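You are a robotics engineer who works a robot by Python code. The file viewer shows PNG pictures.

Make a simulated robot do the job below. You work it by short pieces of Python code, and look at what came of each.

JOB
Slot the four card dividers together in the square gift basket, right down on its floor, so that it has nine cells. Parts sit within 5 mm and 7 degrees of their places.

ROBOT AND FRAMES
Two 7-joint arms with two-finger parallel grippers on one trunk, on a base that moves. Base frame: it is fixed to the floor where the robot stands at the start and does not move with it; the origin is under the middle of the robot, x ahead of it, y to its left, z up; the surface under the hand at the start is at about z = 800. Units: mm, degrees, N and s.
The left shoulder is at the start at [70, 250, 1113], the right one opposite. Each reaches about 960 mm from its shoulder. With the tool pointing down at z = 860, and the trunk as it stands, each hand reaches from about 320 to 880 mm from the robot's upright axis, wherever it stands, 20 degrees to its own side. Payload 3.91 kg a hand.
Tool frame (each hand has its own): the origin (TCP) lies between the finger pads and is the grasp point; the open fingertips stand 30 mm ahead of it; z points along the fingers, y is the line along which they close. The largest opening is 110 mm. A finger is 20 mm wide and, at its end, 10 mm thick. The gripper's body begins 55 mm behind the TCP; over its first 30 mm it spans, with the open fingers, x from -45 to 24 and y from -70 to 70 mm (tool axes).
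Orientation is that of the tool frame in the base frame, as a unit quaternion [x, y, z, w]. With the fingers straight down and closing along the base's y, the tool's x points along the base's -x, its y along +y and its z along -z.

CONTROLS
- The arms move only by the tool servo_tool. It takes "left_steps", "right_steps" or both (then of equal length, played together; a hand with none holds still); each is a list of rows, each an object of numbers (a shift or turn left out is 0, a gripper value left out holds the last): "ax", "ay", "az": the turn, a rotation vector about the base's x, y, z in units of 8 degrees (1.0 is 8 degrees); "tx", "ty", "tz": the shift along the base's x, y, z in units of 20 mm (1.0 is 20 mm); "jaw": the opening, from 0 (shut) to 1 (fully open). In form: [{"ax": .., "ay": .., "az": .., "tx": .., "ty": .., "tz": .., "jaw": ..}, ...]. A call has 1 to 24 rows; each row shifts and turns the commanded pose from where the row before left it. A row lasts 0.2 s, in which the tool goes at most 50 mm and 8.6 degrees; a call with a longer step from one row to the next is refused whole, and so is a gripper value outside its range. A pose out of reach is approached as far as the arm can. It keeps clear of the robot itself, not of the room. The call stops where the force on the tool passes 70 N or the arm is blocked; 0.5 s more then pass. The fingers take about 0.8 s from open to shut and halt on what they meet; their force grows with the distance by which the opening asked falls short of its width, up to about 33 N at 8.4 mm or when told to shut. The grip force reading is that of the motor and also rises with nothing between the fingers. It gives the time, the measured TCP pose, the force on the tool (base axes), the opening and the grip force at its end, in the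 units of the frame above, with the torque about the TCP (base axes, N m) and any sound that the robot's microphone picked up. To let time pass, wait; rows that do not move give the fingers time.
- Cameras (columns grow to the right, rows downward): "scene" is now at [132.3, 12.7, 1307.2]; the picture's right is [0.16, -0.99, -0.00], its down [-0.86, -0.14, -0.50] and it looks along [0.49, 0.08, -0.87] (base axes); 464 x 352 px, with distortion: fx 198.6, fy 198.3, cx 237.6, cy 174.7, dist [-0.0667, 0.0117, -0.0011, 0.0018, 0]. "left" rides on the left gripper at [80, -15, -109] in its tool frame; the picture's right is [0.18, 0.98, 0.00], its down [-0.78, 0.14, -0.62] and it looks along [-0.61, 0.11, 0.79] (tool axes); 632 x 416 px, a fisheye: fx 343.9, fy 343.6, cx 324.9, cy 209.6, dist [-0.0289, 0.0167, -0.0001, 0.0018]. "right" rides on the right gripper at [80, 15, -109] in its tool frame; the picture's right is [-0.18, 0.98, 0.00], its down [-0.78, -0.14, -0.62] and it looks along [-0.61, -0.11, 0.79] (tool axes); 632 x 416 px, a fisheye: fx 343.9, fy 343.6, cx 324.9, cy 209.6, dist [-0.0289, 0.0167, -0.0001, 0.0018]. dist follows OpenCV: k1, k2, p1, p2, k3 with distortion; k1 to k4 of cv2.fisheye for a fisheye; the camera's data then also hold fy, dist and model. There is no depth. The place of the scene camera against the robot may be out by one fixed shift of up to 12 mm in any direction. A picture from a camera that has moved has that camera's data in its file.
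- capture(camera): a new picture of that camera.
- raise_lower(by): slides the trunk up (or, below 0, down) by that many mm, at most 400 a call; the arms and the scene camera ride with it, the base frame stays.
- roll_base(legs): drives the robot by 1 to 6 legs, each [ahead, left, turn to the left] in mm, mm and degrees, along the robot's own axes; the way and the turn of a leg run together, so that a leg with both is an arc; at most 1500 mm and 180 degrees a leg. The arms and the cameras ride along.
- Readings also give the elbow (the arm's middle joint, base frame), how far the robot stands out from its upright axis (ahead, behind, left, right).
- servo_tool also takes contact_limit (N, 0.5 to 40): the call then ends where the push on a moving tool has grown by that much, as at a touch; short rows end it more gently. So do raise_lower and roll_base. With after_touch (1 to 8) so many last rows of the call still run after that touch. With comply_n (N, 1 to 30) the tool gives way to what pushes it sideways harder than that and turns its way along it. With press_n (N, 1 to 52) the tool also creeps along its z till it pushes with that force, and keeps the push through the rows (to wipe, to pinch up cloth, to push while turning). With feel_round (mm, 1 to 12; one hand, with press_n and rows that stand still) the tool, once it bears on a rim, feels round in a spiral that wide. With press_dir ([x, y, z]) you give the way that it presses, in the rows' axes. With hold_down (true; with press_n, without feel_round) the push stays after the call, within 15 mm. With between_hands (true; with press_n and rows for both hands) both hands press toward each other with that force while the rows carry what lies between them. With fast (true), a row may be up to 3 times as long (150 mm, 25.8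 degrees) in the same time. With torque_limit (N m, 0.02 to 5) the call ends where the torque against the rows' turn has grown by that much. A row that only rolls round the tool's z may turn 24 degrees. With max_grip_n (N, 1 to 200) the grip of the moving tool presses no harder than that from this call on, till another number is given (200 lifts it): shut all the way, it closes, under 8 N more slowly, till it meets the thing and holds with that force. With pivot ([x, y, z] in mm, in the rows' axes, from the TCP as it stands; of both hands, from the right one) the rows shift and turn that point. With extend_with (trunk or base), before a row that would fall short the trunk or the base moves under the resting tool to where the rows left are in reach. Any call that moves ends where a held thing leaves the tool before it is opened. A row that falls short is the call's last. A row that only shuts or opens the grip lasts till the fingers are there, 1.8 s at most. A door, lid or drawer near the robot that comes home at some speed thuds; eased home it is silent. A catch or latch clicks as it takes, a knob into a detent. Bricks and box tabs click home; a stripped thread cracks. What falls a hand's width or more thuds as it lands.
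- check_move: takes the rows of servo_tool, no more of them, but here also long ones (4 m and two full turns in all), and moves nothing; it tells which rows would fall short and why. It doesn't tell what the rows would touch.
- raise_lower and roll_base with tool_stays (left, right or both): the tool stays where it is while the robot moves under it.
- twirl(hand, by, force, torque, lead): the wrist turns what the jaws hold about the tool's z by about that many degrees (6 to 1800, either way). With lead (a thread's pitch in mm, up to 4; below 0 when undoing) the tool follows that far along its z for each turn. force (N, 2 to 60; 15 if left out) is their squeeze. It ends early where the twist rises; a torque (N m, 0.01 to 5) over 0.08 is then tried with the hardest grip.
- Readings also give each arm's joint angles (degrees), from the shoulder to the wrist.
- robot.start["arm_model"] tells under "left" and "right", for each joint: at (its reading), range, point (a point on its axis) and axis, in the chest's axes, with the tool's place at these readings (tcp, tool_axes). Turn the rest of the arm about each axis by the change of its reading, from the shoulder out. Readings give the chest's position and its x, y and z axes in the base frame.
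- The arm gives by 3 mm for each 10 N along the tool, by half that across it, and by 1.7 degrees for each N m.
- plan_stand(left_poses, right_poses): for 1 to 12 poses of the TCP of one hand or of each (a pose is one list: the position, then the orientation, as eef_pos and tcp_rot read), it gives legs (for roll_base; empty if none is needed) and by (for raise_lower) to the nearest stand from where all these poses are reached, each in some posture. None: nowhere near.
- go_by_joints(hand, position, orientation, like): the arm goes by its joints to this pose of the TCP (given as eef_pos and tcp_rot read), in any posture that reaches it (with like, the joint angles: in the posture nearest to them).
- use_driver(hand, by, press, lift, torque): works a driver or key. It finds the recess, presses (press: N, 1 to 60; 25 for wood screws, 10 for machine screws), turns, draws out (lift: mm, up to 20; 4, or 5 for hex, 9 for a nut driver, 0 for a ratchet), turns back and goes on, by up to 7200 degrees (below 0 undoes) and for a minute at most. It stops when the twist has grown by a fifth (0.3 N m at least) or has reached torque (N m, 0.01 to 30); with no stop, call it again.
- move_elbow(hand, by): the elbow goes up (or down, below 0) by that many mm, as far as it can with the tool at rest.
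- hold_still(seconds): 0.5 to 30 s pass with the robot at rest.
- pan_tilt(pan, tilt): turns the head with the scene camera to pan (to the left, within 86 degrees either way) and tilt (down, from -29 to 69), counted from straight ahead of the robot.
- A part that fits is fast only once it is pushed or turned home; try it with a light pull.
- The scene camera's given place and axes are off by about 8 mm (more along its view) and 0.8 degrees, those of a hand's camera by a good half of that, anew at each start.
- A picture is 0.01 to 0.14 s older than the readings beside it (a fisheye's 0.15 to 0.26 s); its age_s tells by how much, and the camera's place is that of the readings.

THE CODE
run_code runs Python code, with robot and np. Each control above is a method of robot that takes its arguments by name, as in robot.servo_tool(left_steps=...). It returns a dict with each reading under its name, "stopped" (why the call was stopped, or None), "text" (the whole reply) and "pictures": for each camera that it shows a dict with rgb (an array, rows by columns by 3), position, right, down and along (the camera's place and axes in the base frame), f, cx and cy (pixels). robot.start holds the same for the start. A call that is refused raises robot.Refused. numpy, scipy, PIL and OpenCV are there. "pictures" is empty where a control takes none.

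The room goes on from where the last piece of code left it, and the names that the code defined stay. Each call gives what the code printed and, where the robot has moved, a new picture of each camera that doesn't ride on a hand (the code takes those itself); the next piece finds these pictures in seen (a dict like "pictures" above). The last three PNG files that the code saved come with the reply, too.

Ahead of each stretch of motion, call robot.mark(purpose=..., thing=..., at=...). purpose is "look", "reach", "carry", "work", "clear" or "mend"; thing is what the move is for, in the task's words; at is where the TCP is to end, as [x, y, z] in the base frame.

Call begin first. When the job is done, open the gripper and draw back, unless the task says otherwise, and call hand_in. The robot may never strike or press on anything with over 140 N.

Request:
begin()

```text
The code runs in /workdir/runs/start0.
clock: 0.0
left_eef_pos: [622.9, 317.8, 1148.2]
left_tcp_rot: [0.001, 1.0, 0.0, -0.001]
left_contact_force: [-0.4, 0.4, 1.0]
left_moment: [0.04, -0.04, 0.0]
left_gripper_width: 109.9
left_finger_force: 0.0
left_joint angles: [102.2, 45.8, -73.9, 84.6, 96.7, -115.3, 41.5]
left_elbow: [354.0, 523.3, 1180.3]
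right_eef_pos: [480.9, -140.3, 1121.5]
right_tcp_rot: [0.0, 1.0, 0.0, -0.001]
right_contact_force: [-0.1, 0.3, -0.1]
right_moment: [0.03, -0.02, 0.0]
right_gripper_width: 109.9
right_finger_force: 0.1
right_joint angles: [95.0, 35.3, -63.7, 111.8, -74.3, 115.2, -99.0]
right_elbow: [406.4, -464.7, 1150.3]
trunk travel left (down, up): [-548.0, 392.0]
robot x, y, heading: [-1.6, -0.5, 0.1]
stands out: [681.0, 290.0, 605.0, 547.0]
chest position: [5.6, 1.1, 1112.9]
chest axes: [[1.0, 0.0, -0.0041], [0.0, 1.0, -0.0005], [0.0041, 0.0005, 1.0]]
head pan, tilt: [8.9, 60.0]
at 0 s; pictures: scene
```

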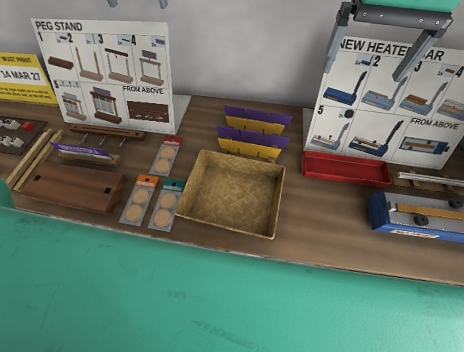

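```python
from PIL import Image
import cv2
print(robot.start.keys())
def save(p,name,scale=1,crop=None):
    im=Image.fromarray(p['rgb'])
    if crop: im=im.crop(crop)
    im=im.resize((int(im.width*scale),int(im.height*scale)),Image.BICUBIC)
    im.save(name)
S0=robot.capture(camera='scene')['pictures']['scene']
L0=robot.capture(camera='left')['pictures']['left']
R0=robot.capture(camera='right')['pictures']['right']
for p in (S0,L0,R0): print({k:v for k,v in p.items() if k!='rgb'})
save(S0,'s.png',7,(160,90,310,250))
save(L0,'l.png',2);save(R0,'r.png',2)
print(robot.start['arm_model'])
```

```text
dict_keys(['stopped', 'text', 'clock', 'left_eef_pos', 'left_tcp_rot', 'left_contact_force', 'left_moment', 'left_gripper_width', 'left_finger_force', 'left_joint angles', 'left_elbow', 'right_eef_pos', 'right_tcp_rot', 'right_contact_force', 'right_moment', 'right_gripper_width', 'right_finger_force', 'right_joint angles', 'right_elbow', 'trunk travel left (down, up)', 'robot x, y, heading', 'stands out', 'chest position', 'chest axes', 'head pan, tilt', 'pictures', 'arm_model'])
{'position': array([ 132.3,   12.7, 1307.2]), 'right': array([ 1.555e-01, -9.878e-01, -2.000e-04]), 'down': array([-0.8577, -0.135 , -0.4961]), 'along': array([ 0.4901,  0.0773, -0.8683]), 'f': 198.6, 'cx': 237.6, 'cy': 174.7, 'fy': 198.3, 'dist': array([-0.0667,  0.0117, -0.0011,  0.0018,  0.    ]), 'model': 'radial', 'age_s': 0.051}
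{'position': array([ 543. ,  303.1, 1258.5]), 'right': array([-1.791e-01,  9.838e-01,  9.000e-04]), 'down': array([0.7766, 0.1408, 0.614 ]), 'along': array([ 0.604 ,  0.1106, -0.7893]), 'f': 343.9, 'cx': 324.9, 'cy': 209.6, 'fy': 343.6, 'dist': array([-0.0289,  0.0167, -0.0001,  0.0018]), 'model': 'fisheye', 'age_s': 0.207}
{'position': array([ 400.2, -123.9, 1228.6]), 'right': array([ 1.788e-01,  9.839e-01, -4.000e-04]), 'down': array([ 0.7754, -0.1406,  0.6156]), 'along': array([ 0.6056, -0.1104, -0.7881]), 'f': 343.9, 'cx': 324.9, 'cy': 209.6, 'fy': 343.6, 'dist': array([-0.0289,  0.0167, -0.0001,  0.0018]), 'model': 'fisheye', 'age_s': 0.189}
{'left': {'at': [102.22, 45.83, -73.9, 84.59, 96.7, -115.28, 41.52], 'range': [[-66.0, 170.0], [-23.0, 147.0], [-147.0, 147.0], [2.0, 144.0], [-164.0, 164.0], [-115.0, 115.0], [-172.0, 172.0]], 'point': [[65.4, 173.9, 0.7], [65.4, 249.5, 0.7], [147.1, 335.5, 18.8], [349.8, 523.0, 69.3], [442.1, 467.6, 122.6], [611.8, 316.8, 231.2], [612.2, 316.9, 176.2]], 'axis': [[0.0, -1.0, -0.0005], [-0.2156, -0.0005, 0.9765], [-0.6804, -0.7172, -0.1506], [0.4014, -0.1928, -0.8954], [-0.6746, 0.5991, -0.4314], [-0.6622, -0.7493, -0.0052], [-0.007, -0.0007, 1.0]], 'slides': [False, False, False, False, False, False, False], 'tcp': [613.2, 317.0, 41.2], 'tool_axes': [[-1.0, -0.0009, -0.007], [-0.0009, 1.0, 0.0007], [0.007, 0.0007, -1.0]]}, 'right': {'at': [95.02, 35.34, -63.68, 111.82, -74.34, 115.18, -99.04], 'range': [[-66.0, 170.0], [-23.0, 147.0], [-147.0, 147.0], [2.0, 144.0], [-164.0, 164.0], [-115.0, 115.0], [-172.0, 172.0]], 'point': [[65.4, -174.9, 0.5], [65.4, -250.5, 0.5], [162.9, -319.9, 9.4], [399.9, -467.3, 40.1], [435.0, -366.8, 95.6], [470.1, -142.0, 203.0], [470.5, -142.0, 148.0]], 'axis': [[0.0, -1.0, -0.0005], [0.0917, 0.0005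, -0.9958], [0.8123, -0.5784, 0.0745], [-0.3375, -0.3621, 0.8689], [0.1396, 0.8936, 0.4267], [-0.9875, 0.1576, -0.0072], [0.0073, 0.0002, -1.0]], 'slides': [False, False, False, False, False, False, False], 'tcp': [471.5, -141.9, 13.0], 'tool_axes': [[-1.0, 0.0004, -0.0073], [0.0004, 1.0, 0.0002], [0.0073, 0.0002, -1.0]]}}
at 0 s; pictures: s.png, l.png, r.png
```

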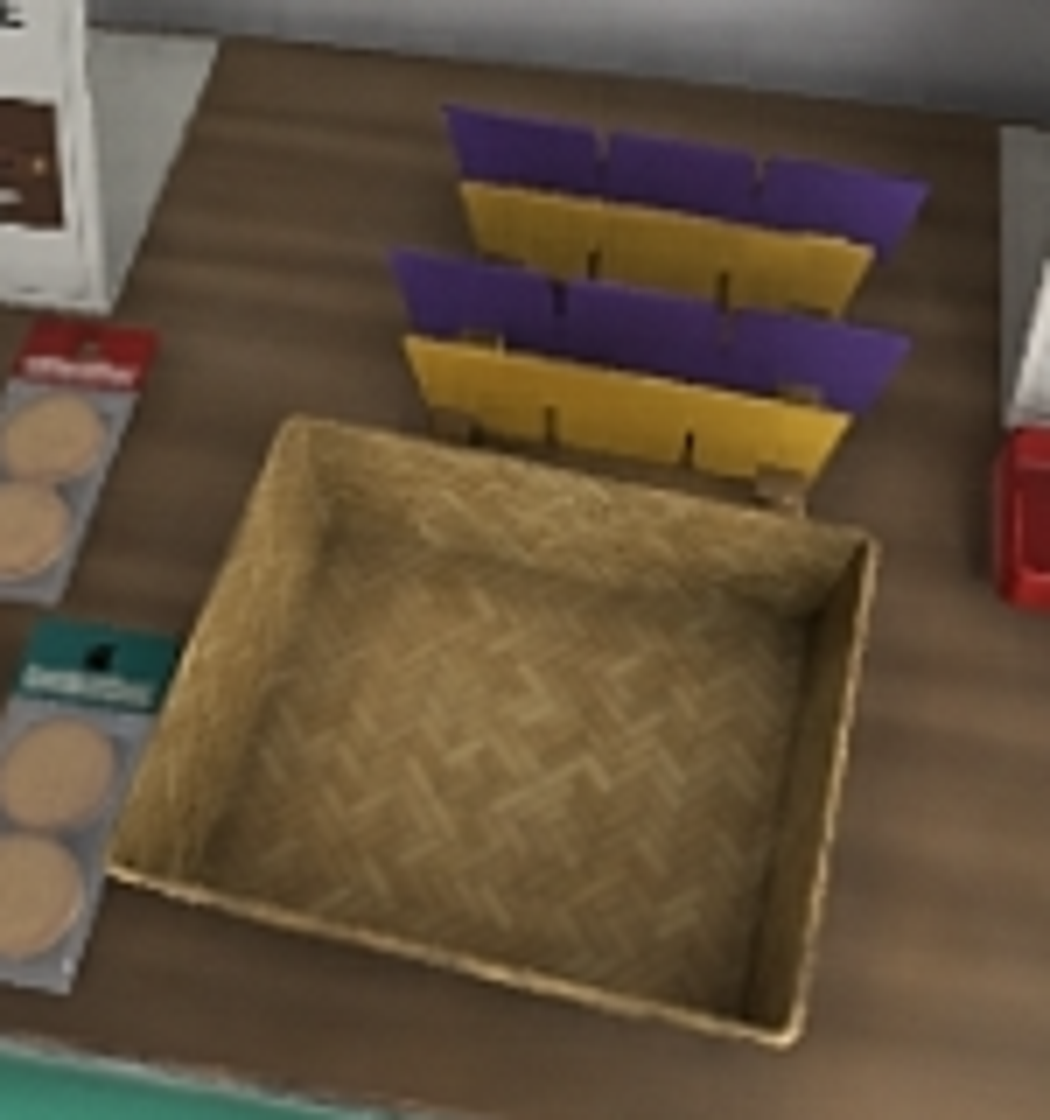

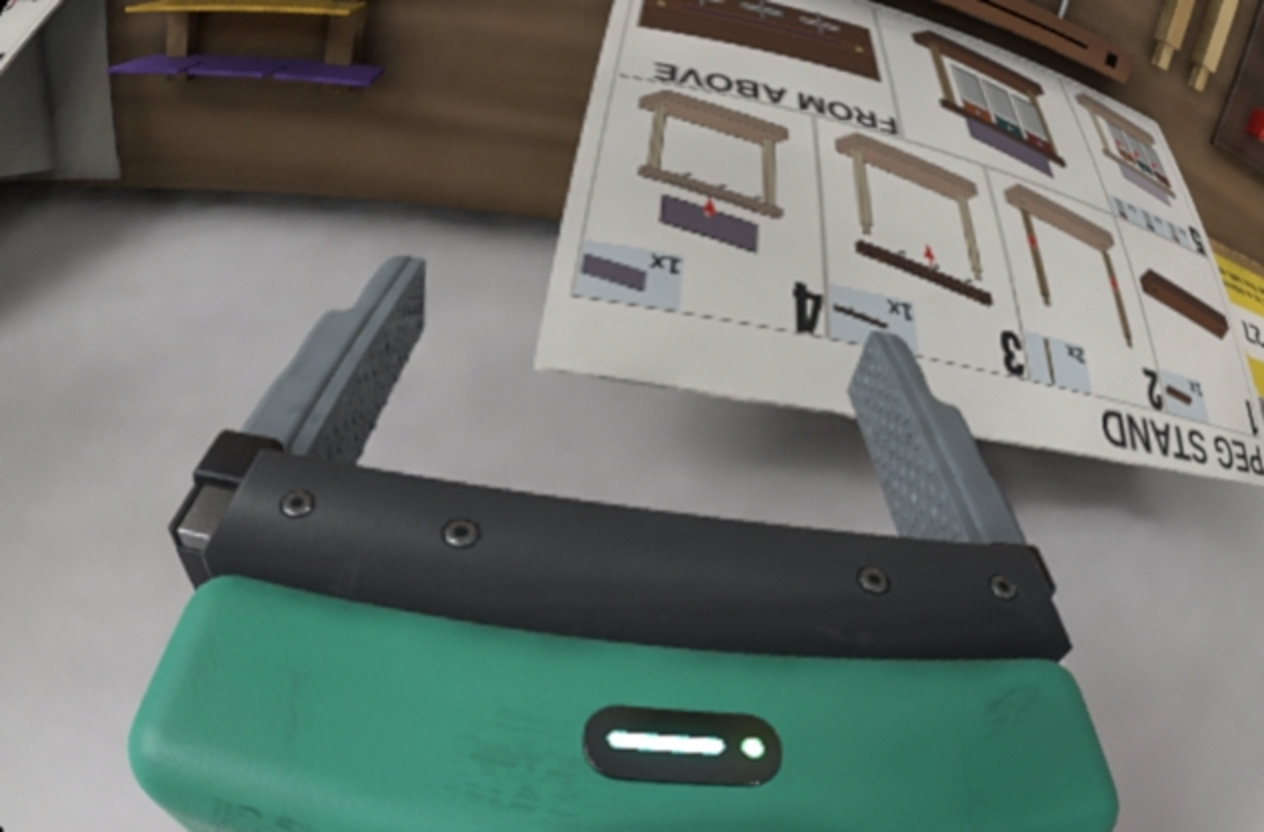

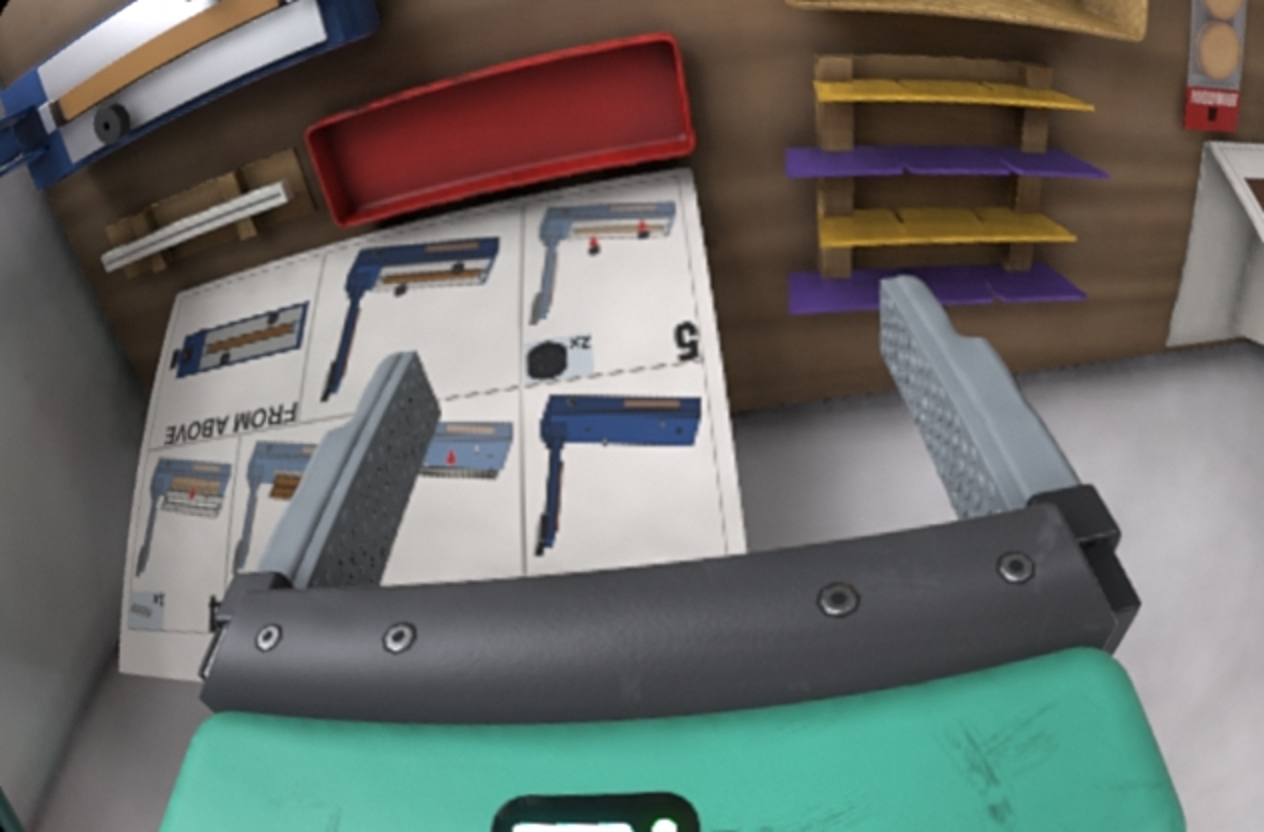

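```python
from scipy.spatial.transform import Rotation as Rot
def cap(cam,n=4):
    ps=[robot.capture(camera=cam)['pictures'][cam] for _ in range(n)]
    p=dict(ps[-1]); p['rgbf']=np.mean([q['rgb'].astype(float) for q in ps],0); p['rgb']=p['rgbf'].round().astype(np.uint8)
    return p
def Kof(p): return np.array([[p['f'],0,p['cx']],[0,p['fy'],p['cy']],[0,0,1.]])
def Rof(p):
    M=np.array([p['right'],p['down'],p['along']]).T
    u,s,v=np.linalg.svd(M); return u@v
def ray(p,uv):
    uv=np.array(uv,float).reshape(-1,1,2)
    if p['model']=='fisheye': n=cv2.fisheye.undistortPoints(uv,Kof(p),np.array(p['dist'],float))
    else: n=cv2.undistortPointsIter(uv,Kof(p),np.array(p['dist'],float),None,None,(3,100,1e-9))
    n=n.reshape(-1,2); d=np.c_[n,np.ones(len(n))]@Rof(p).T
    d/=np.linalg.norm(d,axis=1)[:,None]
    return d[0] if len(d)==1 else d
def proj(p,X):
    X=np.array(X,float).reshape(-1,3); c=(X-p['position'])@Rof(p)
    if p['model']=='fisheye': uv,_=cv2.fisheye.projectPoints(c.reshape(-1,1,3),np.zeros(3),np.zeros(3),Kof(p),np.array(p['dist'],float))
    else: uv,_=cv2.projectPoints(c.reshape(-1,1,3),np.zeros(3),np.zeros(3),Kof(p),np.array(p['dist'],float))
    uv=uv.reshape(-1,2); return uv[0] if len(uv)==1 else uv
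def onz(p,uv,z):
    d=ray(p,uv); return p['position']+d*(z-p['position'][2])/d[2]
def tri(obs):
    A=np.zeros((3,3));b=np.zeros(3)
    for p,uv in obs:
        d=ray(p,uv);M=np.eye(3)-np.outer(d,d);A+=M;b+=M@p['position']
    X=np.linalg.solve(A,b)
    return X,[round(float(np.linalg.norm(np.cross(X-p['position'],ray(p,uv)))),2) for p,uv in obs]
from PIL import ImageDraw
def zoom(p,name,box,sc,pts=None,gain=1.0,step=10,lines=None):
    a=np.clip(p.get('rgbf',p['rgb'])*gain,0,255).astype(np.uint8)
    im=Image.fromarray(a).crop(box); im=im.resize((im.width*sc,im.height*sc),Image.BICUBIC)
    d=ImageDraw.Draw(im)
    f=lambda u,v:((u-box[0]+.5)*sc,(v-box[1]+.5)*sc)
    for u in range((box[0]//step+1)*step,box[2],step):
        x=f(u,0)[0]; d.line([(x,0),(x,8)],fill='white'); d.text((x+2,8),str(u),fill='white')
    for v in range((box[1]//step+1)*step,box[3],step):
        y=f(0,v)[1]; d.line([(0,y),(8,y)],fill='white'); d.text((10,y-5),str(v),fill='white')
    if pts is not None:
        for u,v in np.array(pts).reshape(-1,2):
            x,y=f(u,v); d.ellipse([x-2,y-2,x+2,y+2],outline='red')
    if lines is not None:
        for ln in lines: d.line([f(u,v) for u,v in ln],fill=(0,255,255))
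    im.save(name)
np.set_printoptions(precision=2,suppress=True,linewidth=150)
S0=cap('scene',8);R0=cap('right',8);L0=cap('left',8)
zoom(S0,'s.png',(205,95,300,175),13,gain=1.4)
zoom(R0,'r.png',(385,0,585,170),7,gain=1.4)
zoom(S0,'s2.png',(165,140,295,250),9,gain=1.4)
```

```text
at 0 s; pictures: s.png, r.png, s2.png
```

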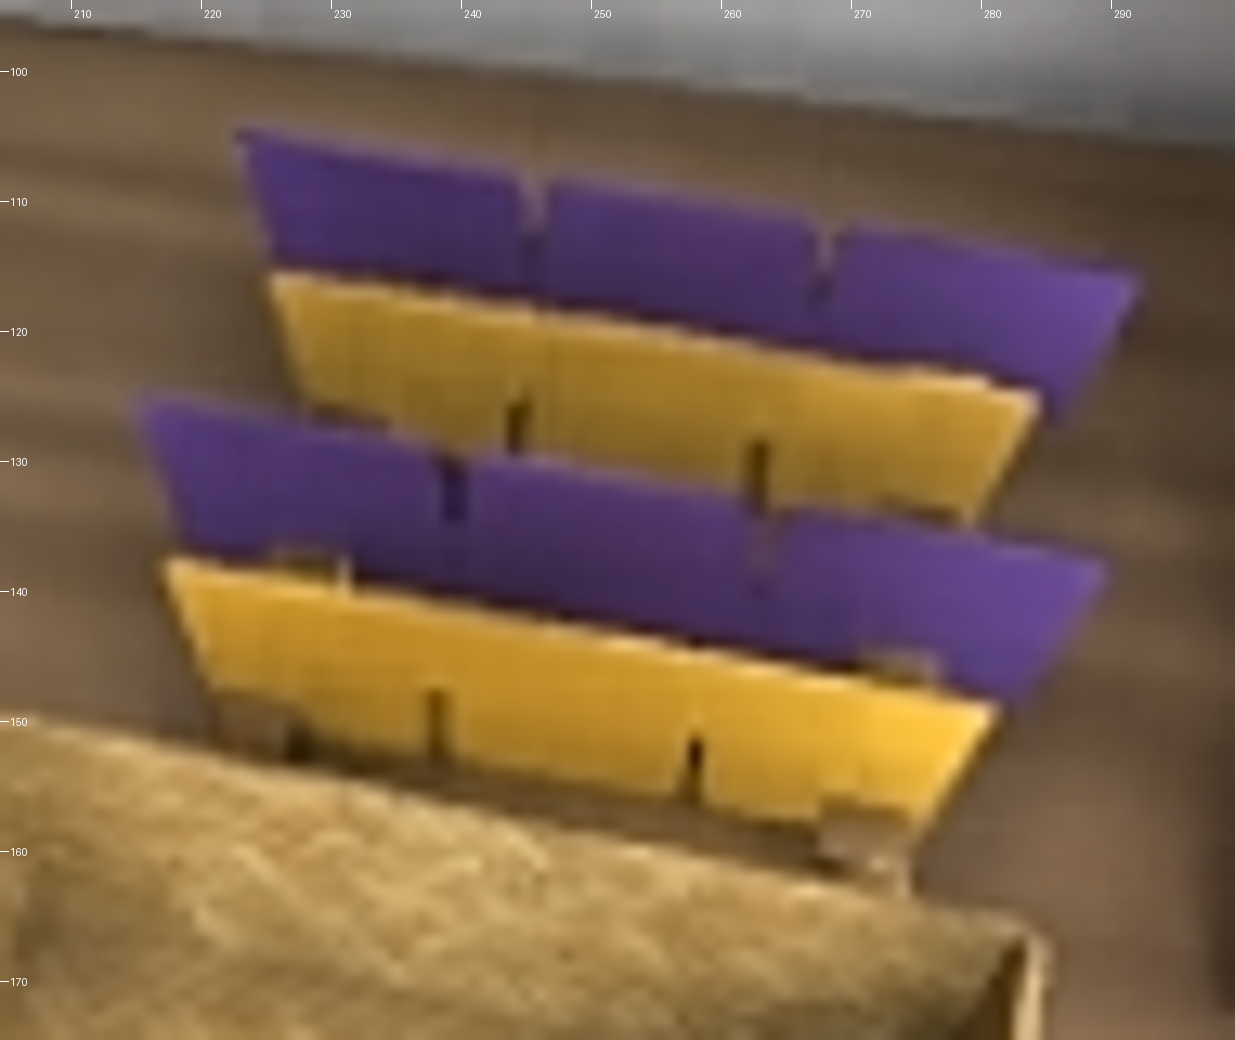

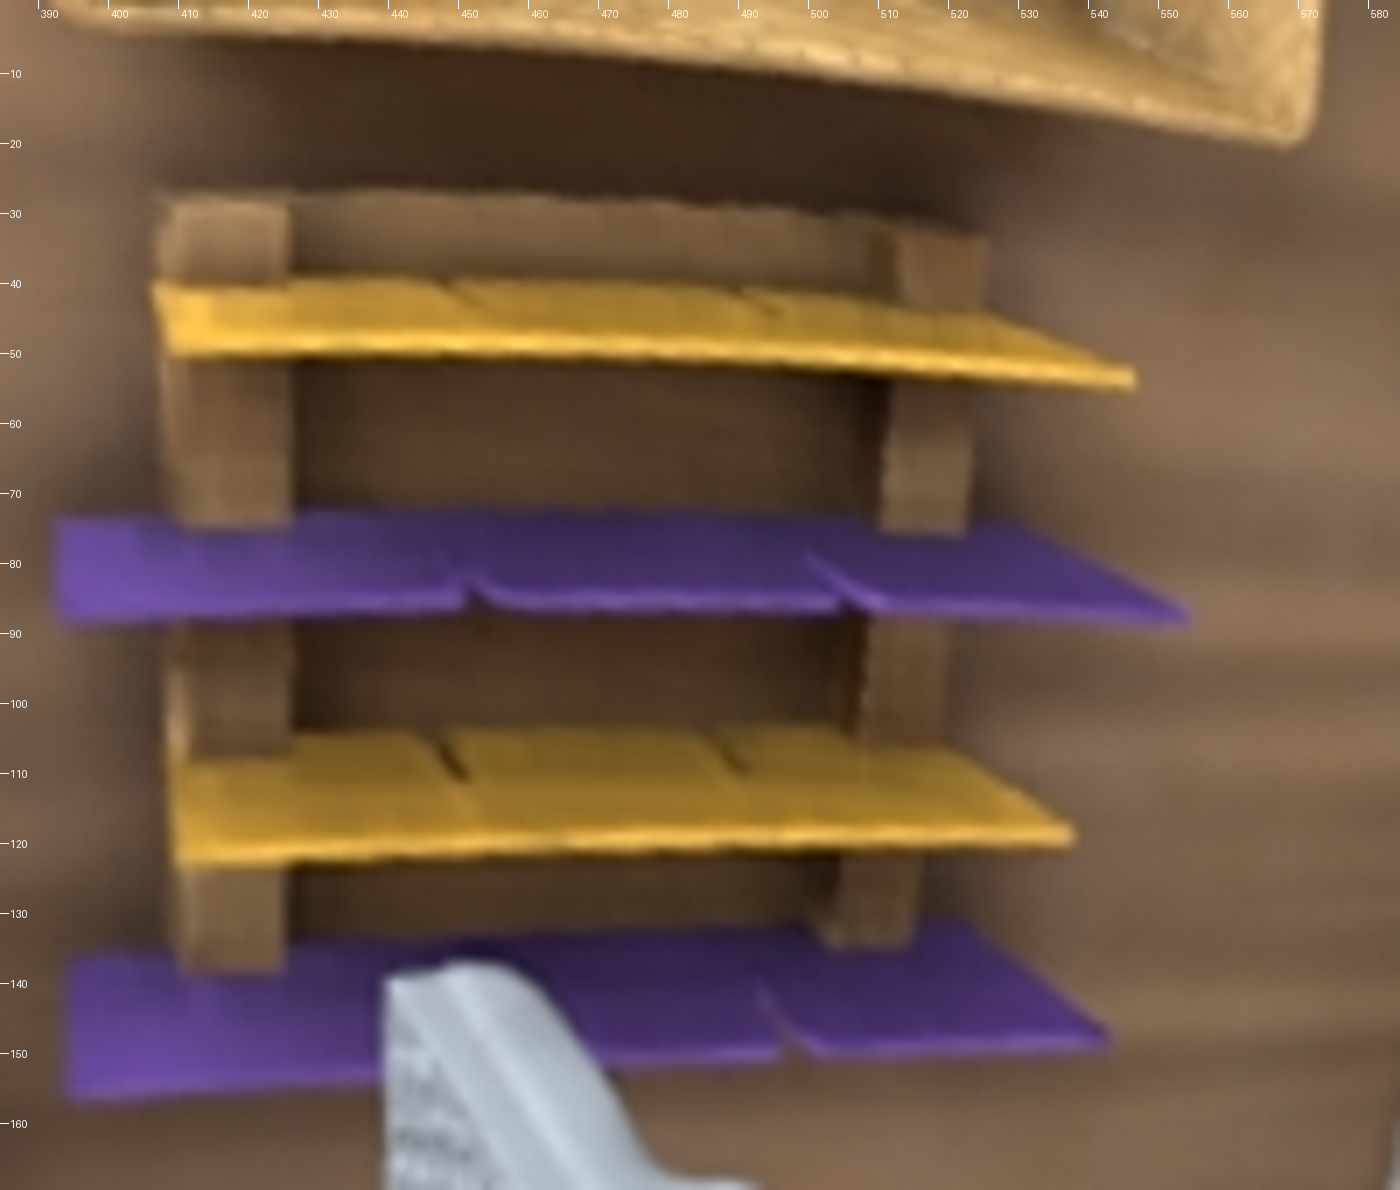

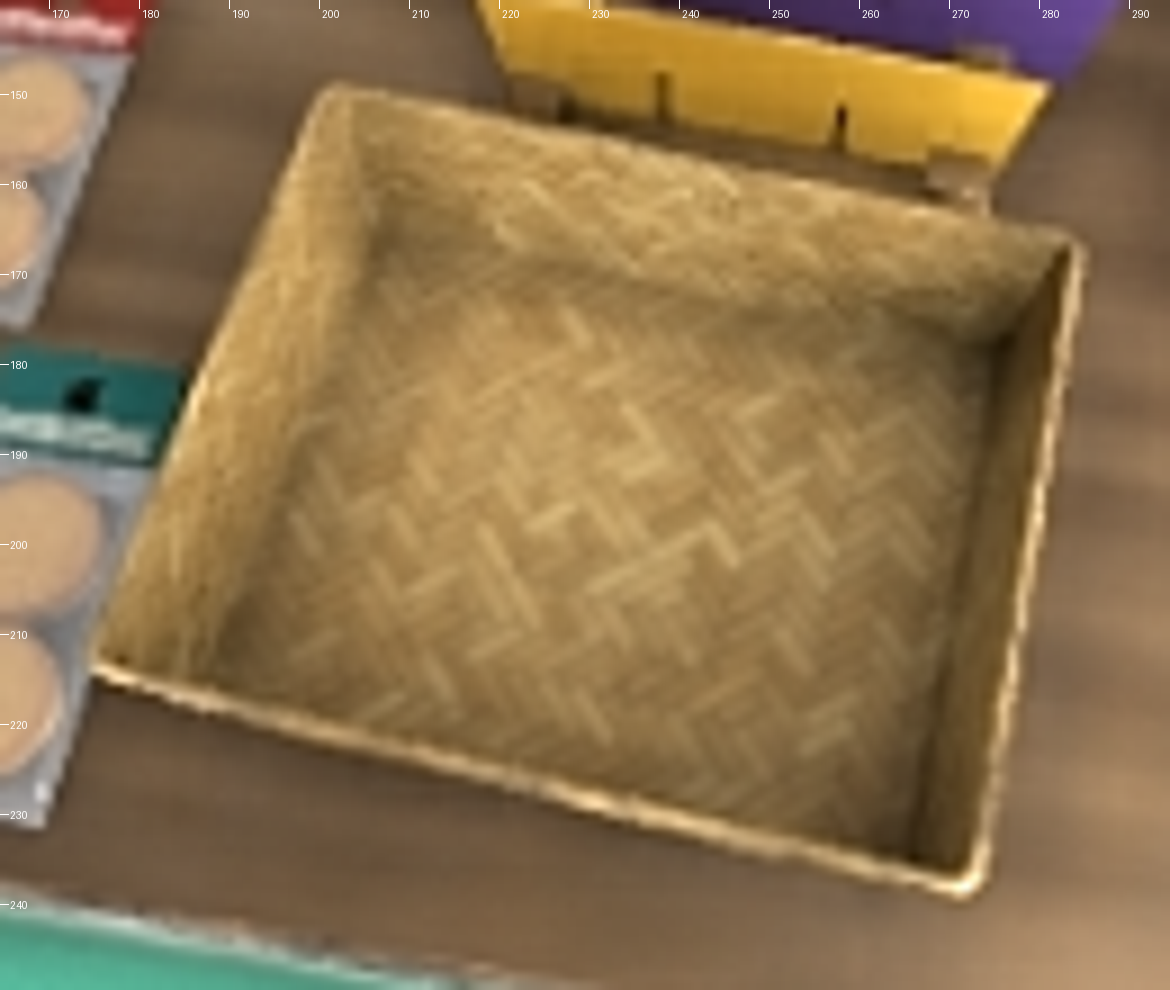

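```python
pairs={'Y1-':((281,148.5),(409,49.3)),'Y1+':((217.3,137.8),(546.8,53.6)),
'P1-':((289.7,137.7),(393,87.5)),'P1+':((214.8,125.2),(554.3,87.3)),
'P1s-':((263.5,133.5),(453,85)),'P1s+':((239.2,129.3),(507,85.8)),
'Y2-':((284.3,125),(409.7,122)),'Y2+':((225.3,115.8),(538,118.7)),
'P2-':((292.3,115.8),(394,155.7)),'P2+':((222.5,104.7),(543.3,148)),
'P2s+':((245.3,108.2),(498,149.7)),
'B far+':((201,149.3),(570.5,19.5))}
P={}
for k,(a,b) in pairs.items():
    P[k],e=tri([(S0,a),(R0,b)]);print(k,P[k],e)
for z in (855,865,875):
    c=[onz(S0,uv,z) for uv in [(201,149.3),(284.3,166.3),(272.7,238.6),(174.8,213.6)]]
    print(z,np.array(c),[np.linalg.norm(c[i]-c[i-1]) for i in range(4)])
for uv in [(205.5,163),(275.5,177.5),(266.5,234)]: print(onz(S0,uv,803))
zoom(L0,'l.png',(40,0,210,60),8,gain=1.4)
save(S0,'s.png',3)
```

```text
Y1- [480.03 -51.48 871.6 ] [2.14, 2.14]
Y1+ [494.72 129.11 863.66] [0.19, 0.19]
P1- [520.25 -73.71 874.42] [2.23, 2.23]
P1+ [540.07 145.8  864.34] [1.26, 1.26]
P1s- [528.2   -0.92 867.71] [0.02, 0.02]
P1s+ [534.63  71.15 865.73] [0.41, 0.41]
Y2- [564.05 -57.54 876.18] [0.91, 0.91]
Y2+ [581.65 121.77 867.04] [0.71, 0.71]
P2- [603.33 -79.64 879.18] [1.13, 1.13]
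P2+ [628.18 139.26 866.99] [2.03, 2.03]
P2s+ [622.19  64.32 868.15] [1.89, 1.89]
B far+ [449.9  166.99 860.43] [0.23, 0.23]
855 [[453.54 168.67 855.  ]
 [432.84 -67.26 855.  ]
 [237.14 -49.89 855.  ]
 [258.64 184.17 855.  ]] [np.float64(195.52337325009734), np.float64(236.83626971159484), np.float64(196.47161010925868), np.float64(235.05080368783374)]
865 [[446.44 165.22 865.  ]
 [426.19 -65.49 865.  ]
 [234.82 -48.51 865.  ]
 [255.84 180.38 865.  ]] [np.float64(191.19954810082504), np.float64(231.59884667507131), np.float64(192.1268155469133), np.float64(229.85286464122092)]
875 [[439.34 161.77 875.  ]
 [419.55 -63.72 875.  ]
 [232.5  -47.13 875.  ]
 [253.05 176.59 875.  ]] [np.float64(186.8757229515526), np.float64(226.36142363854776), np.float64(187.78202098456794), np.float64(224.65492559460805)]
[442.16 160.19 803.  ]
[424.69 -52.61 803.  ]
[258.27 -40.8  803.  ]
at 0 s; pictures: l.png, s.png
```

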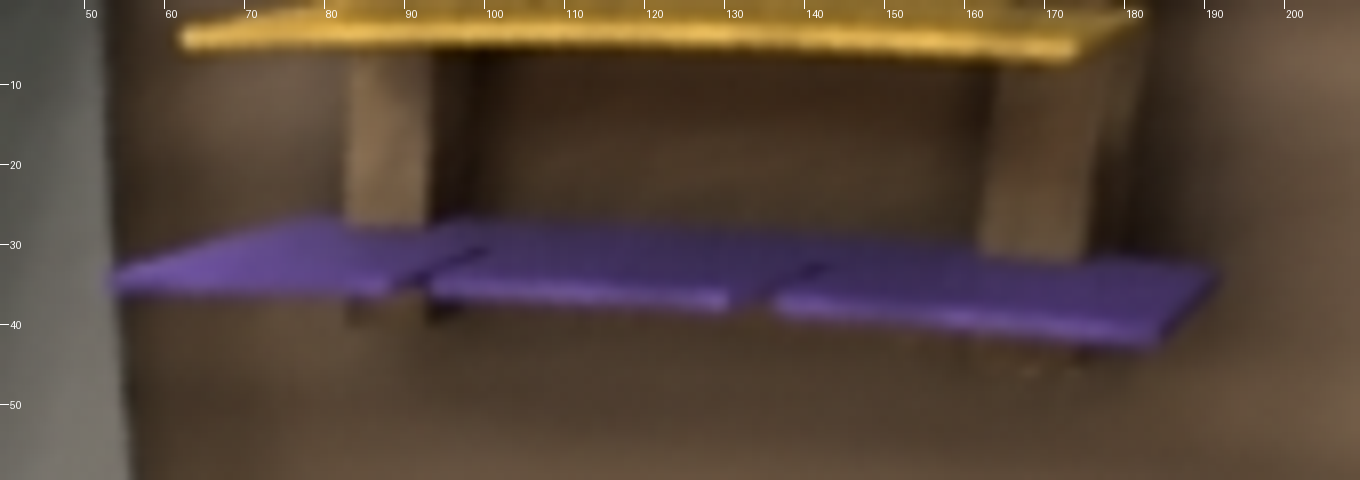

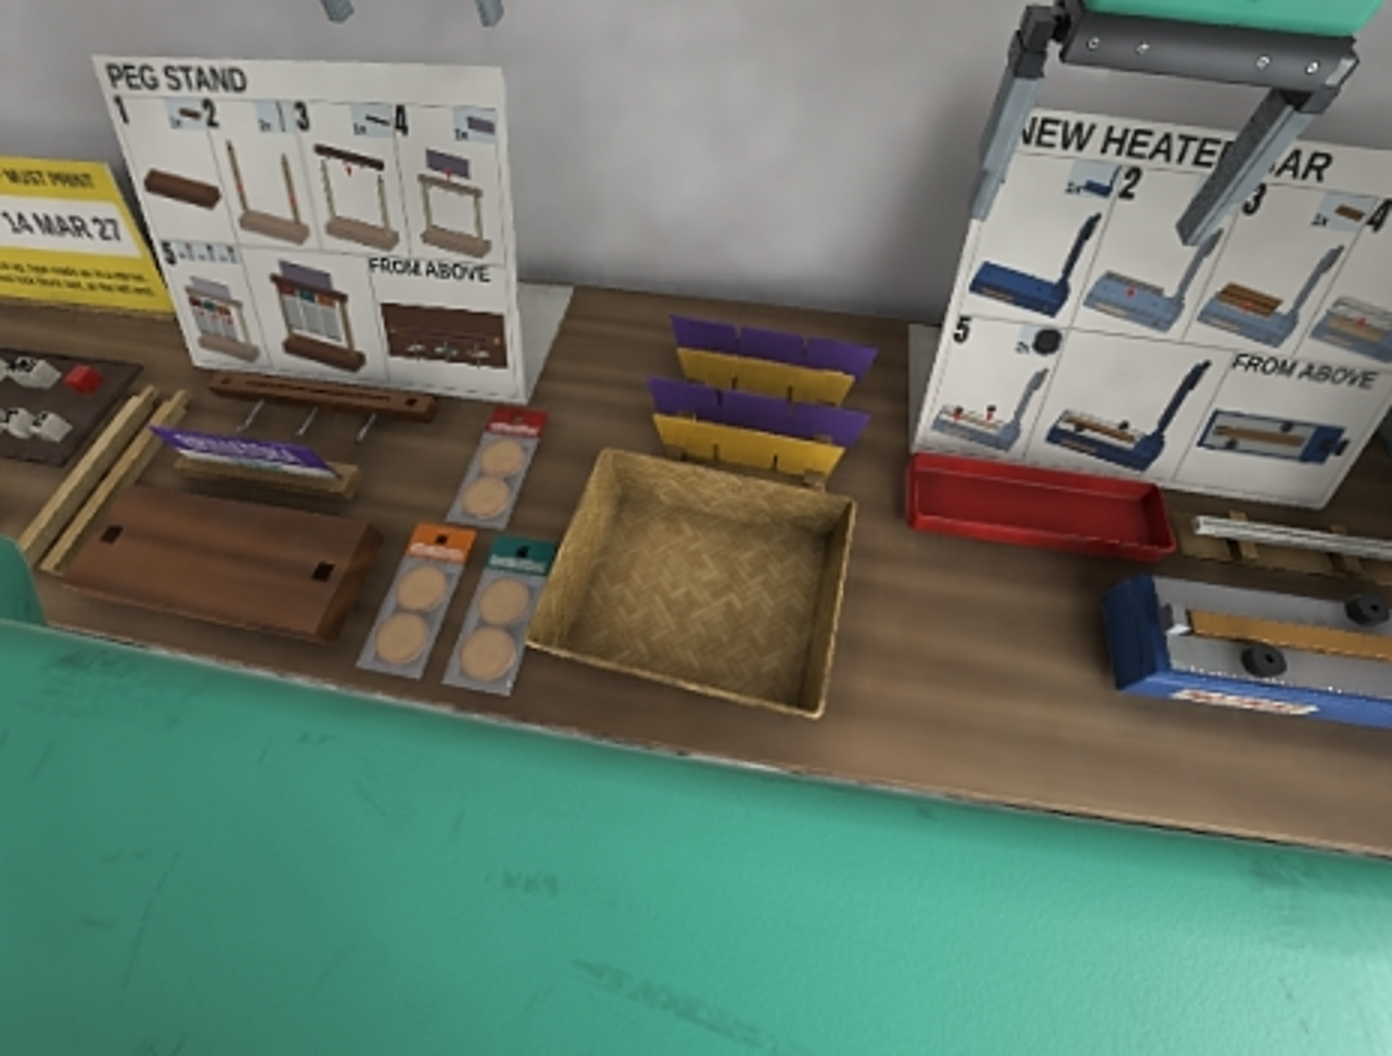

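```python
RD=Rot.from_quat([0,1,0,0])
def ori(yaw): return Rot.from_euler('z',yaw,degrees=True)*RD
def row(dp=(0,0,0),dr=(0,0,0),jaw=None):
    r=dict(tx=float(dp[0]/20),ty=float(dp[1]/20),tz=float(dp[2]/20),ax=float(dr[0]/8),ay=float(dr[1]/8),az=float(dr[2]/8))
    if jaw is not None: r['jaw']=float(jaw)
    return r
st=robot.start
for hand in ('right','left'):
  for s in (1,-1):
    wps=[((530,36,950),s*90-5),((530,36,865),s*90-5),((530,36,950),s*90-5),((370,55,950),s*90-5),((370,55,855),s*90-5),((310,60,950),s*90-5),((310,60,855),s*90-5),((310,60,950),s*90-5),((615,30,950),s*90-5),((615,30,865),s*90-5),((487,39,950),s*90-5),((343,95,950),-5),((343,95,855),-5),((337,21,950),-5),((337,21,855),-5)]
    p=np.array(st[hand+'_eef_pos']);y=0;rows=[]
    for q,yy in wps:
        rows.append(row(np.array(q)-p,(0,0,yy-y)));p=np.array(q);y=yy
    r=robot.check_move(**{hand+'_steps':rows})
    print(hand,s,r['text'][:900]);
    print(robot.plan_stand(**{hand+'_poses':[list(map(float,q))+list(ori(yy).as_quat()) for q,yy in wps[3:]]})['text'][:400])
```

```text
right 1 right hand would fall short: row 1, 2, 3, 4, 9, 10, 11 (row 1: joint 7 at its end (1 is at the shoulder); short by 25.0 mm and 9.0 degrees; another posture of the arm reaches the last pose; with extend_with the robot looks for a place from which the rows are in reach)
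legs: []
by: 0.0
right -1 every row is in reach
legs: []
by: 0.0
left 1 left hand would fall short: row 7 (row 7: the arm would meet the robot's body; short by 18.0 mm and 0.0 degrees; another posture of the arm reaches the last pose; with extend_with the robot looks for a place from which the rows are in reach)
legs: []
by: 0.0
left -1 every row is in reach
legs: []
by: 0.0
at 0 s; pictures: scene
```

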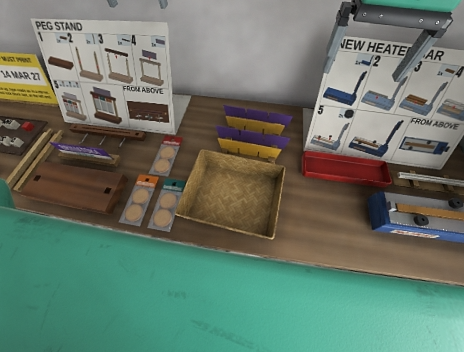

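```python
for uv in [(195,95.5),(250,101),(300,106.5)]: print('wall',onz(S0,uv,800))
for uv in [(370,206),(580,173)]: print('wallR',onz(R0,uv,800))
for uv in [(62,91),(275,110)]: print('wallL',onz(L0,uv,800))
print('board bl',onz(S0,(304,150),800),onz(R0,(346,85),800))
print('board br',onz(S0,(441,168),800),onz(R0,(89,147),800))
print('5',tri([(S0,(322,110)),(R0,(343,171))]))
print('peg top',tri([(S0,(167,23)),(L0,(267.5,184))]))
print('P2-',tri([(R0,(394,155.7)),(L0,(53,35))]),'P2+',tri([(R0,(543.3,148)),(L0,(183.7,41.8))]))
print('Y2-',tri([(R0,(409.7,122)),(L0,(62,4.5))]),'Y2+',tri([(R0,(538,118.7)),(L0,(173.8,5.7))]))
print('P2s+',tri([(R0,(498,149.7)),(L0,(133.3,37))]))
for uv in [(100,226),(250,255),(400,277)]: print('front',onz(S0,uv,800))
```

```text
wall [742.63 276.43 800.  ]
wall [742.6  61.7 800. ]
wall [ 743.21 -125.52  800.  ]
wallR [ 735.17 -112.61  800.  ]
wallR [729.19 284.33 800.  ]
wallL [ 724.52 -111.19  800.  ]
wallL [729.75 265.35 800.  ]
board bl [ 541.15 -137.12  800.  ] [ 534.86 -121.07  800.  ]
board br [ 542.48 -577.28  800.  ] [ 530.49 -544.46  800.  ]
5 (array([ 573.09, -141.89,  941.96]), [4.84, 4.84])
peg top (array([ 672.4 ,  285.11, 1076.33]), [4.69, 4.69])
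P2- (array([618.85, -74.38, 849.96]), [2.17, 2.17]) P2+ (array([631.01, 145.25, 856.01]), [2.03, 2.03])
Y2- (array([574.78, -51.62, 851.17]), [1.51, 1.51]) Y2+ (array([585.11, 129.17, 855.47]), [1.71, 1.71])
P2s+ (array([627.09,  70.87, 852.78]), [2.63, 2.63])
front [206.4  394.35 800.  ]
front [202.44  -6.29 800.  ]
front [ 201.3  -365.24  800.  ]
at 0 s; pictures: none, as the robot has not moved
```

```python
LAST=dict(robot.start)
CMD={'p':np.array(st['right_eef_pos'],float),'R':Rot.from_quat(st['right_tcp_rot']),'jaw':1.0}
def show(r,h='right'):
    R=Rot.from_quat(r[h+'_tcp_rot']); e=(R*RD.inv()).as_euler('zyx',degrees=True)
    print('pos',r[h+'_eef_pos'],'yaw,ry,rx',e,'F',r[h+'_contact_force'],'M',r[h+'_moment'],'w',r[h+'_gripper_width'],'g',r[h+'_finger_force'],'stop',r['stopped'],'t',r['clock'])
def path_rows(wps,R=None,jaw=None,step=32,astep=7,n=None,rwin=(0,1)):
    # smooth path from CMD through way points
    pts=np.array([CMD['p']]+[np.array(w,float) for w in wps])
    for _ in range(3):
        if len(pts)>2:
            q=[pts[0]]
            for i in range(len(pts)-1):
                if i>0:q.append(.75*pts[i]+.25*pts[i+1])
                if i<len(pts)-2:q.append(.25*pts[i]+.75*pts[i+1])
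            q.append(pts[-1]);pts=np.array(q)
    s=np.r_[0,np.cumsum(np.linalg.norm(np.diff(pts,axis=0),axis=1))]
    if R is None:R=CMD['R']
    rv=(R*CMD['R'].inv()).as_rotvec(degrees=True)
    if n is None: n=int(min(24,max(2,np.ceil(1.35*max(s[-1]/step,np.linalg.norm(rv)/astep/(rwin[1]-rwin[0]))))))
    t=np.linspace(0,1,n+1);u=0.35*t+0.65*(3*t**2-2*t**3)
    X=np.array([np.interp(u*s[-1],s,pts[:,k]) for k in range(3)]).T if s[-1]>0 else np.repeat(pts[:1],n+1,0)
    ur=np.clip((u-rwin[0])/(rwin[1]-rwin[0]),0,1)
    rows=[row(X[i+1]-X[i],rv*(ur[i+1]-ur[i]),None if jaw is None else CMD['jaw']+(jaw-CMD['jaw'])*t[i+1]) for i in range(n)]
    return rows,X,R
def go(wps,R=None,jaw=None,step=32,astep=7,n=None,rwin=(0,1),**kw):
    global LAST
    rows,X,R=path_rows(wps,R,jaw,step,astep,n,rwin)
    r=robot.servo_tool(right_steps=rows,**kw);LAST=r
    CMD['p']=X[-1].copy();CMD['R']=R
    if jaw is not None:CMD['jaw']=jaw
    if r['stopped']: CMD['p']=np.array(r['right_eef_pos'],float)
    show(r);return r
V={};SV={'0':S0}
def snap(name,n=6):
    p=cap('right',n);p['tcp']=np.array(LAST['right_eef_pos']);p['q']=np.array(LAST['right_tcp_rot']);p['w']=LAST['right_gripper_width'];V[name]=p
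    SV[name]=cap('scene',n)
    return p
R0['tcp']=np.array(st['right_eef_pos']);R0['q']=np.array(st['right_tcp_rot']);R0['w']=109.9;V['0']=R0
robot.mark(purpose='reach',thing='first purple card divider',at=[531,38,858])
r=go([(478,10,1070)],ori(-50),jaw=0.8);snap('a');print(r['text'])
save(V['a'],'a.png',2)
```

```text
pos [476.6, 7.7, 1069.4] yaw,ry,rx [-49.8    0.05  -0.1 ] F [-0.4, 0.1, -0.2] M [-0.01, -0.01, 0.02] w 88.2 g 0.1 stop None t 3.2
clock: 3.2
left_eef_pos: [622.3, 318.7, 1148.1]
left_tcp_rot: [0.001, 1.0, -0.001, -0.001]
left_contact_force: [0.6, -0.2, 0.6]
left_moment: [-0.03, -0.01, -0.01]
left_gripper_width: 109.9
left_finger_force: 0.1
left_joint angles: [102.1, 45.9, -73.9, 84.6, 96.7, -115.2, 41.5]
left_elbow: [353.8, 525.3, 1181.8]
right_eef_pos: [476.6, 7.7, 1069.4]
right_tcp_rot: [0.421, 0.907, -0.001, 0.0]
right_contact_force: [-0.4, 0.1, -0.2]
right_moment: [-0.01, -0.01, 0.02]
right_gripper_width: 88.2
right_finger_force: 0.1
right_joint angles: [106.3, 18.8, -85.4, 105.2, -72.7, 95.2, -42.3]
right_elbow: [438.4, -360.7, 1221.5]
right joints allow a turn about the tool's z of: [260.0, -130.0]
trunk travel left (down, up): [-548.0, 392.0]
robot x, y, heading: [-1.6, -0.5, 0.1]
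stands out: [681.0, 290.0, 606.0, 421.0]
chest position: [4.8, 0.8, 1113.0]
chest axes: [[1.0, 0.0, -0.0041], [0.0, 1.0, -0.001], [0.0041, 0.001, 1.0]]
head pan, tilt: [8.9, 60.0]
at 3 s; pictures: scene, a.png
```

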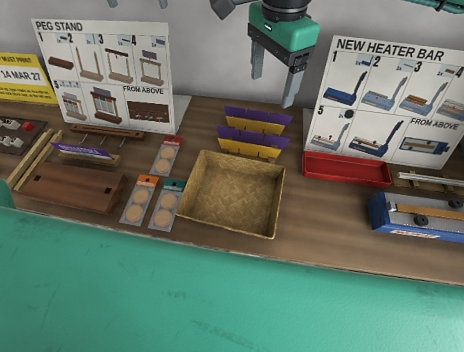

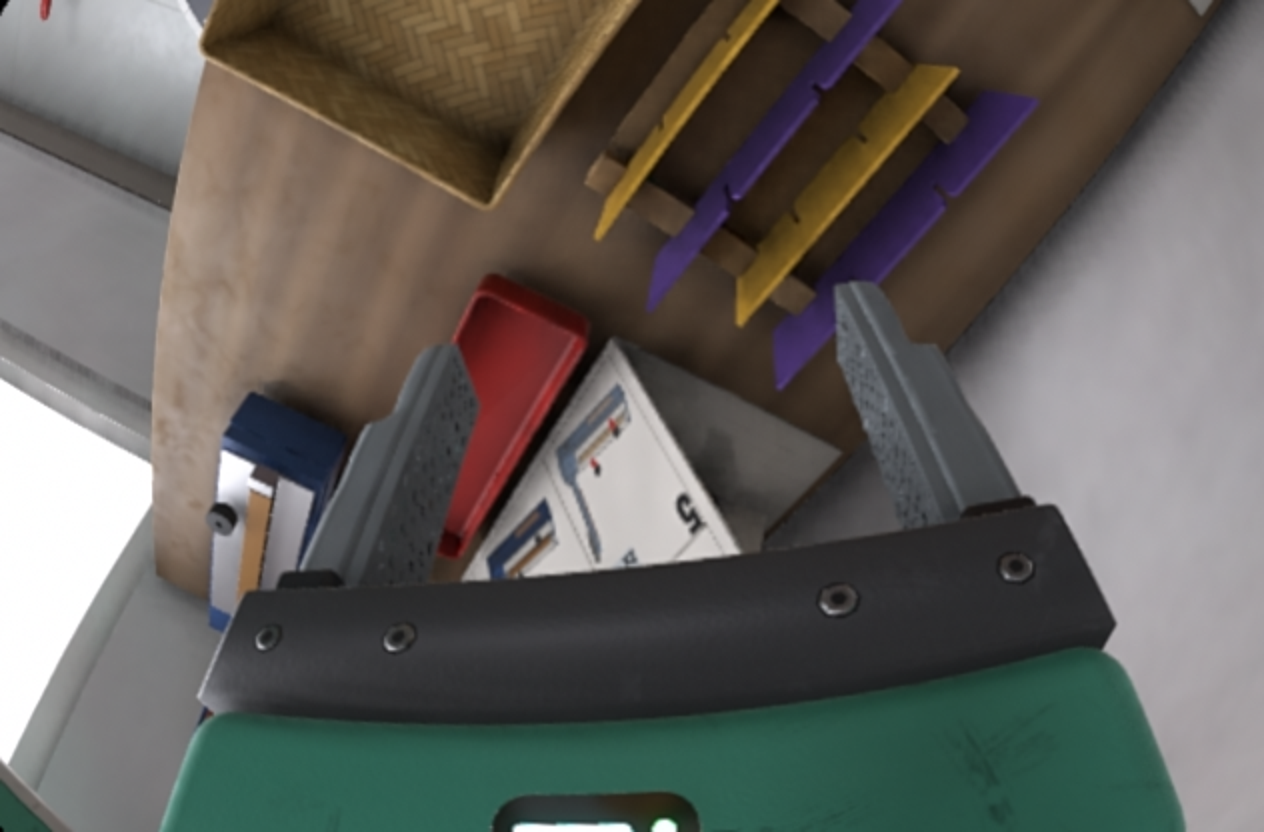

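```python
r=go([(515,42,985)],ori(-95),jaw=0.55);snap('b')
zoom(V['a'],'a.png',(280,0,540,210),5,gain=1.4)
zoom(V['b'],'b.png',(0,0,632,330),2,gain=1.4,step=20)
```

```text
pos [513.9, 40.0, 985.7] yaw,ry,rx [-94.94  -0.07  -0.25] F [-0.1, -0.4, 1.0] M [-0.02, -0.05, 0.0] w 61.1 g 0.1 stop None t 5.3
at 5 s; pictures: scene, a.png, b.png
```

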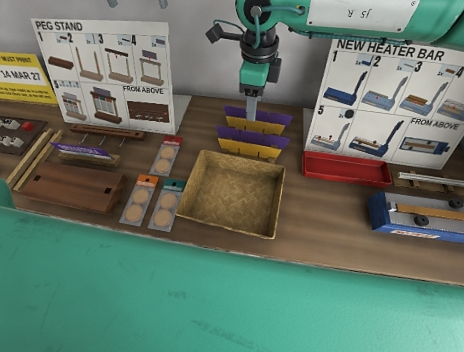

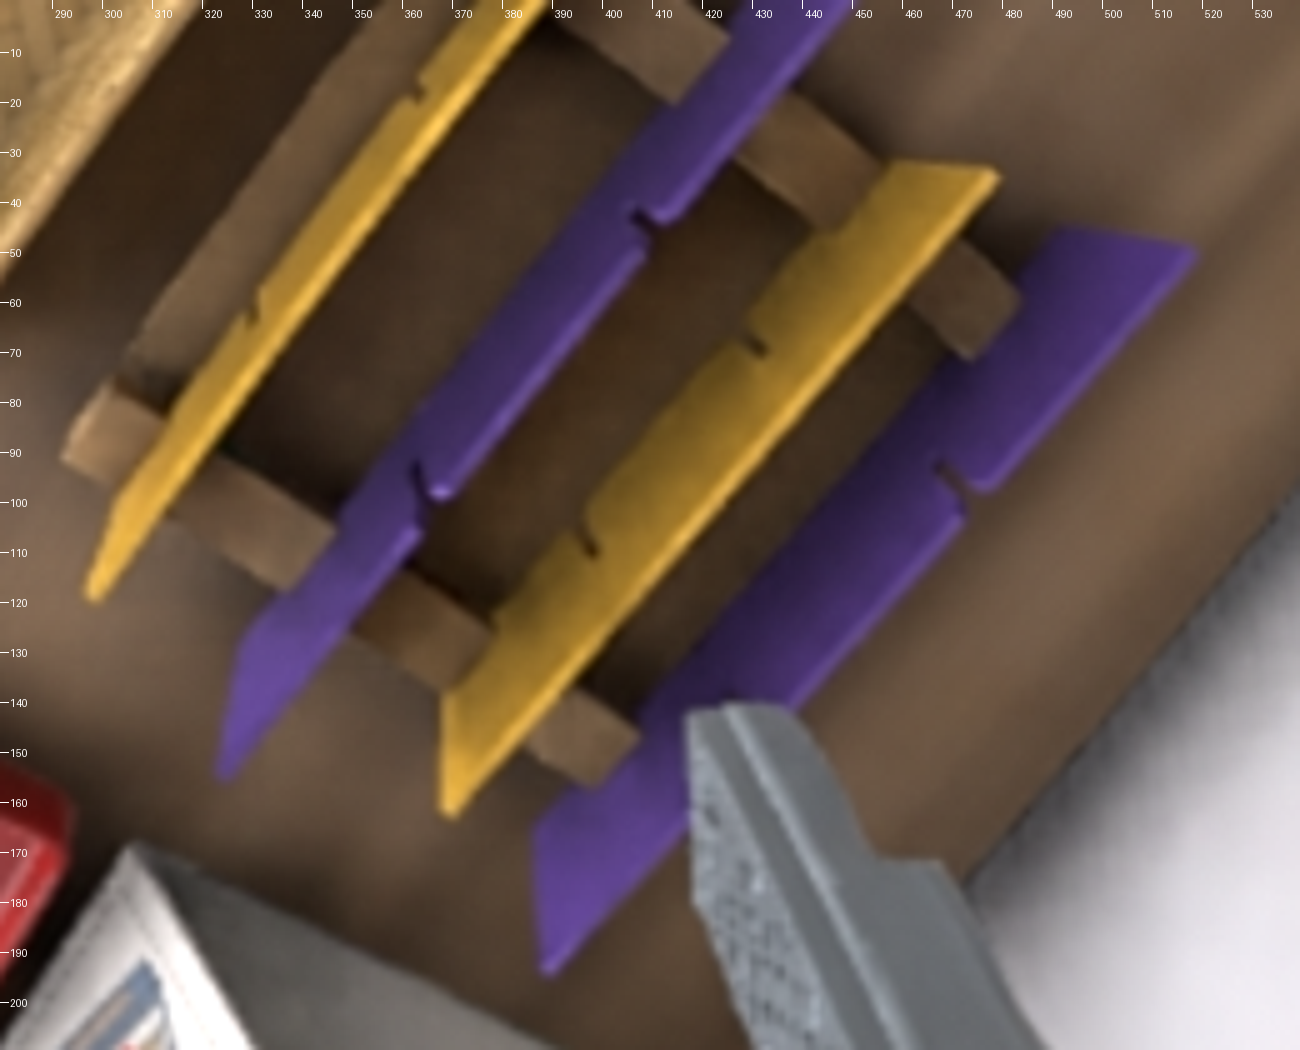

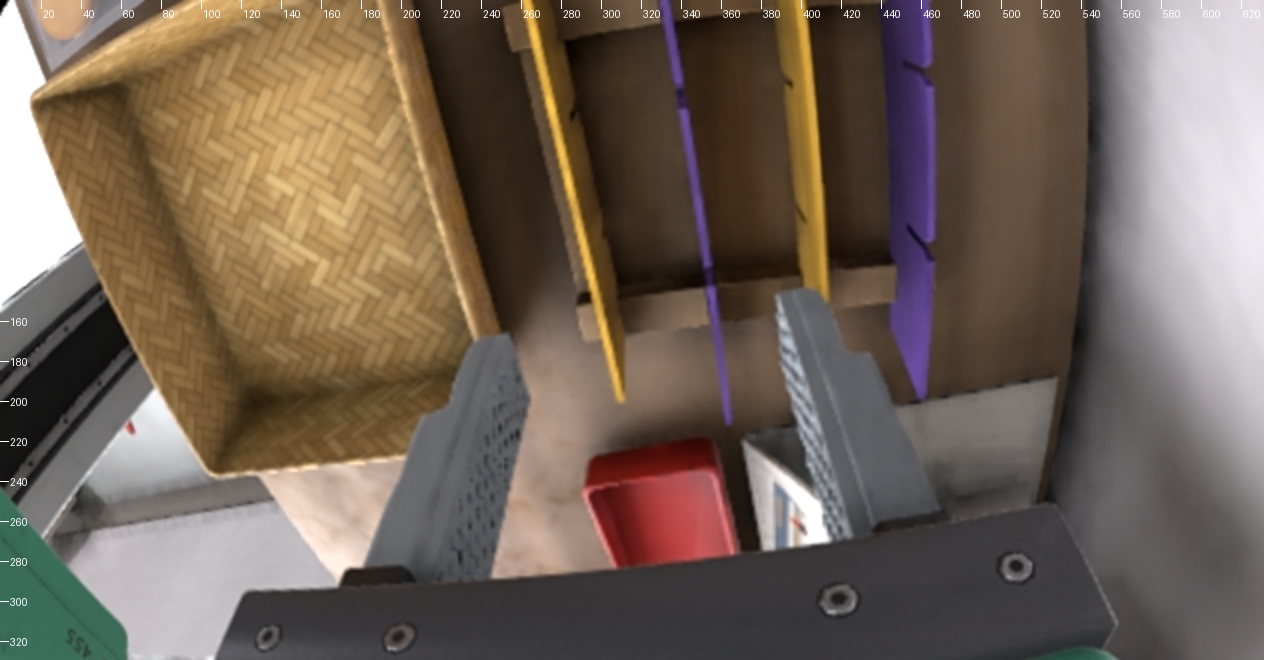

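```python
zoom(V['b'],'b.png',(250,0,480,220),6,gain=1.5)
zoom(V['b'],'b2.png',(0,0,260,250),5,gain=1.5)
zoom(V['a'],'a.png',(90,0,330,120),6,gain=1.5)
```

```text
at 5 s; pictures: b.png, b2.png, a.png
```

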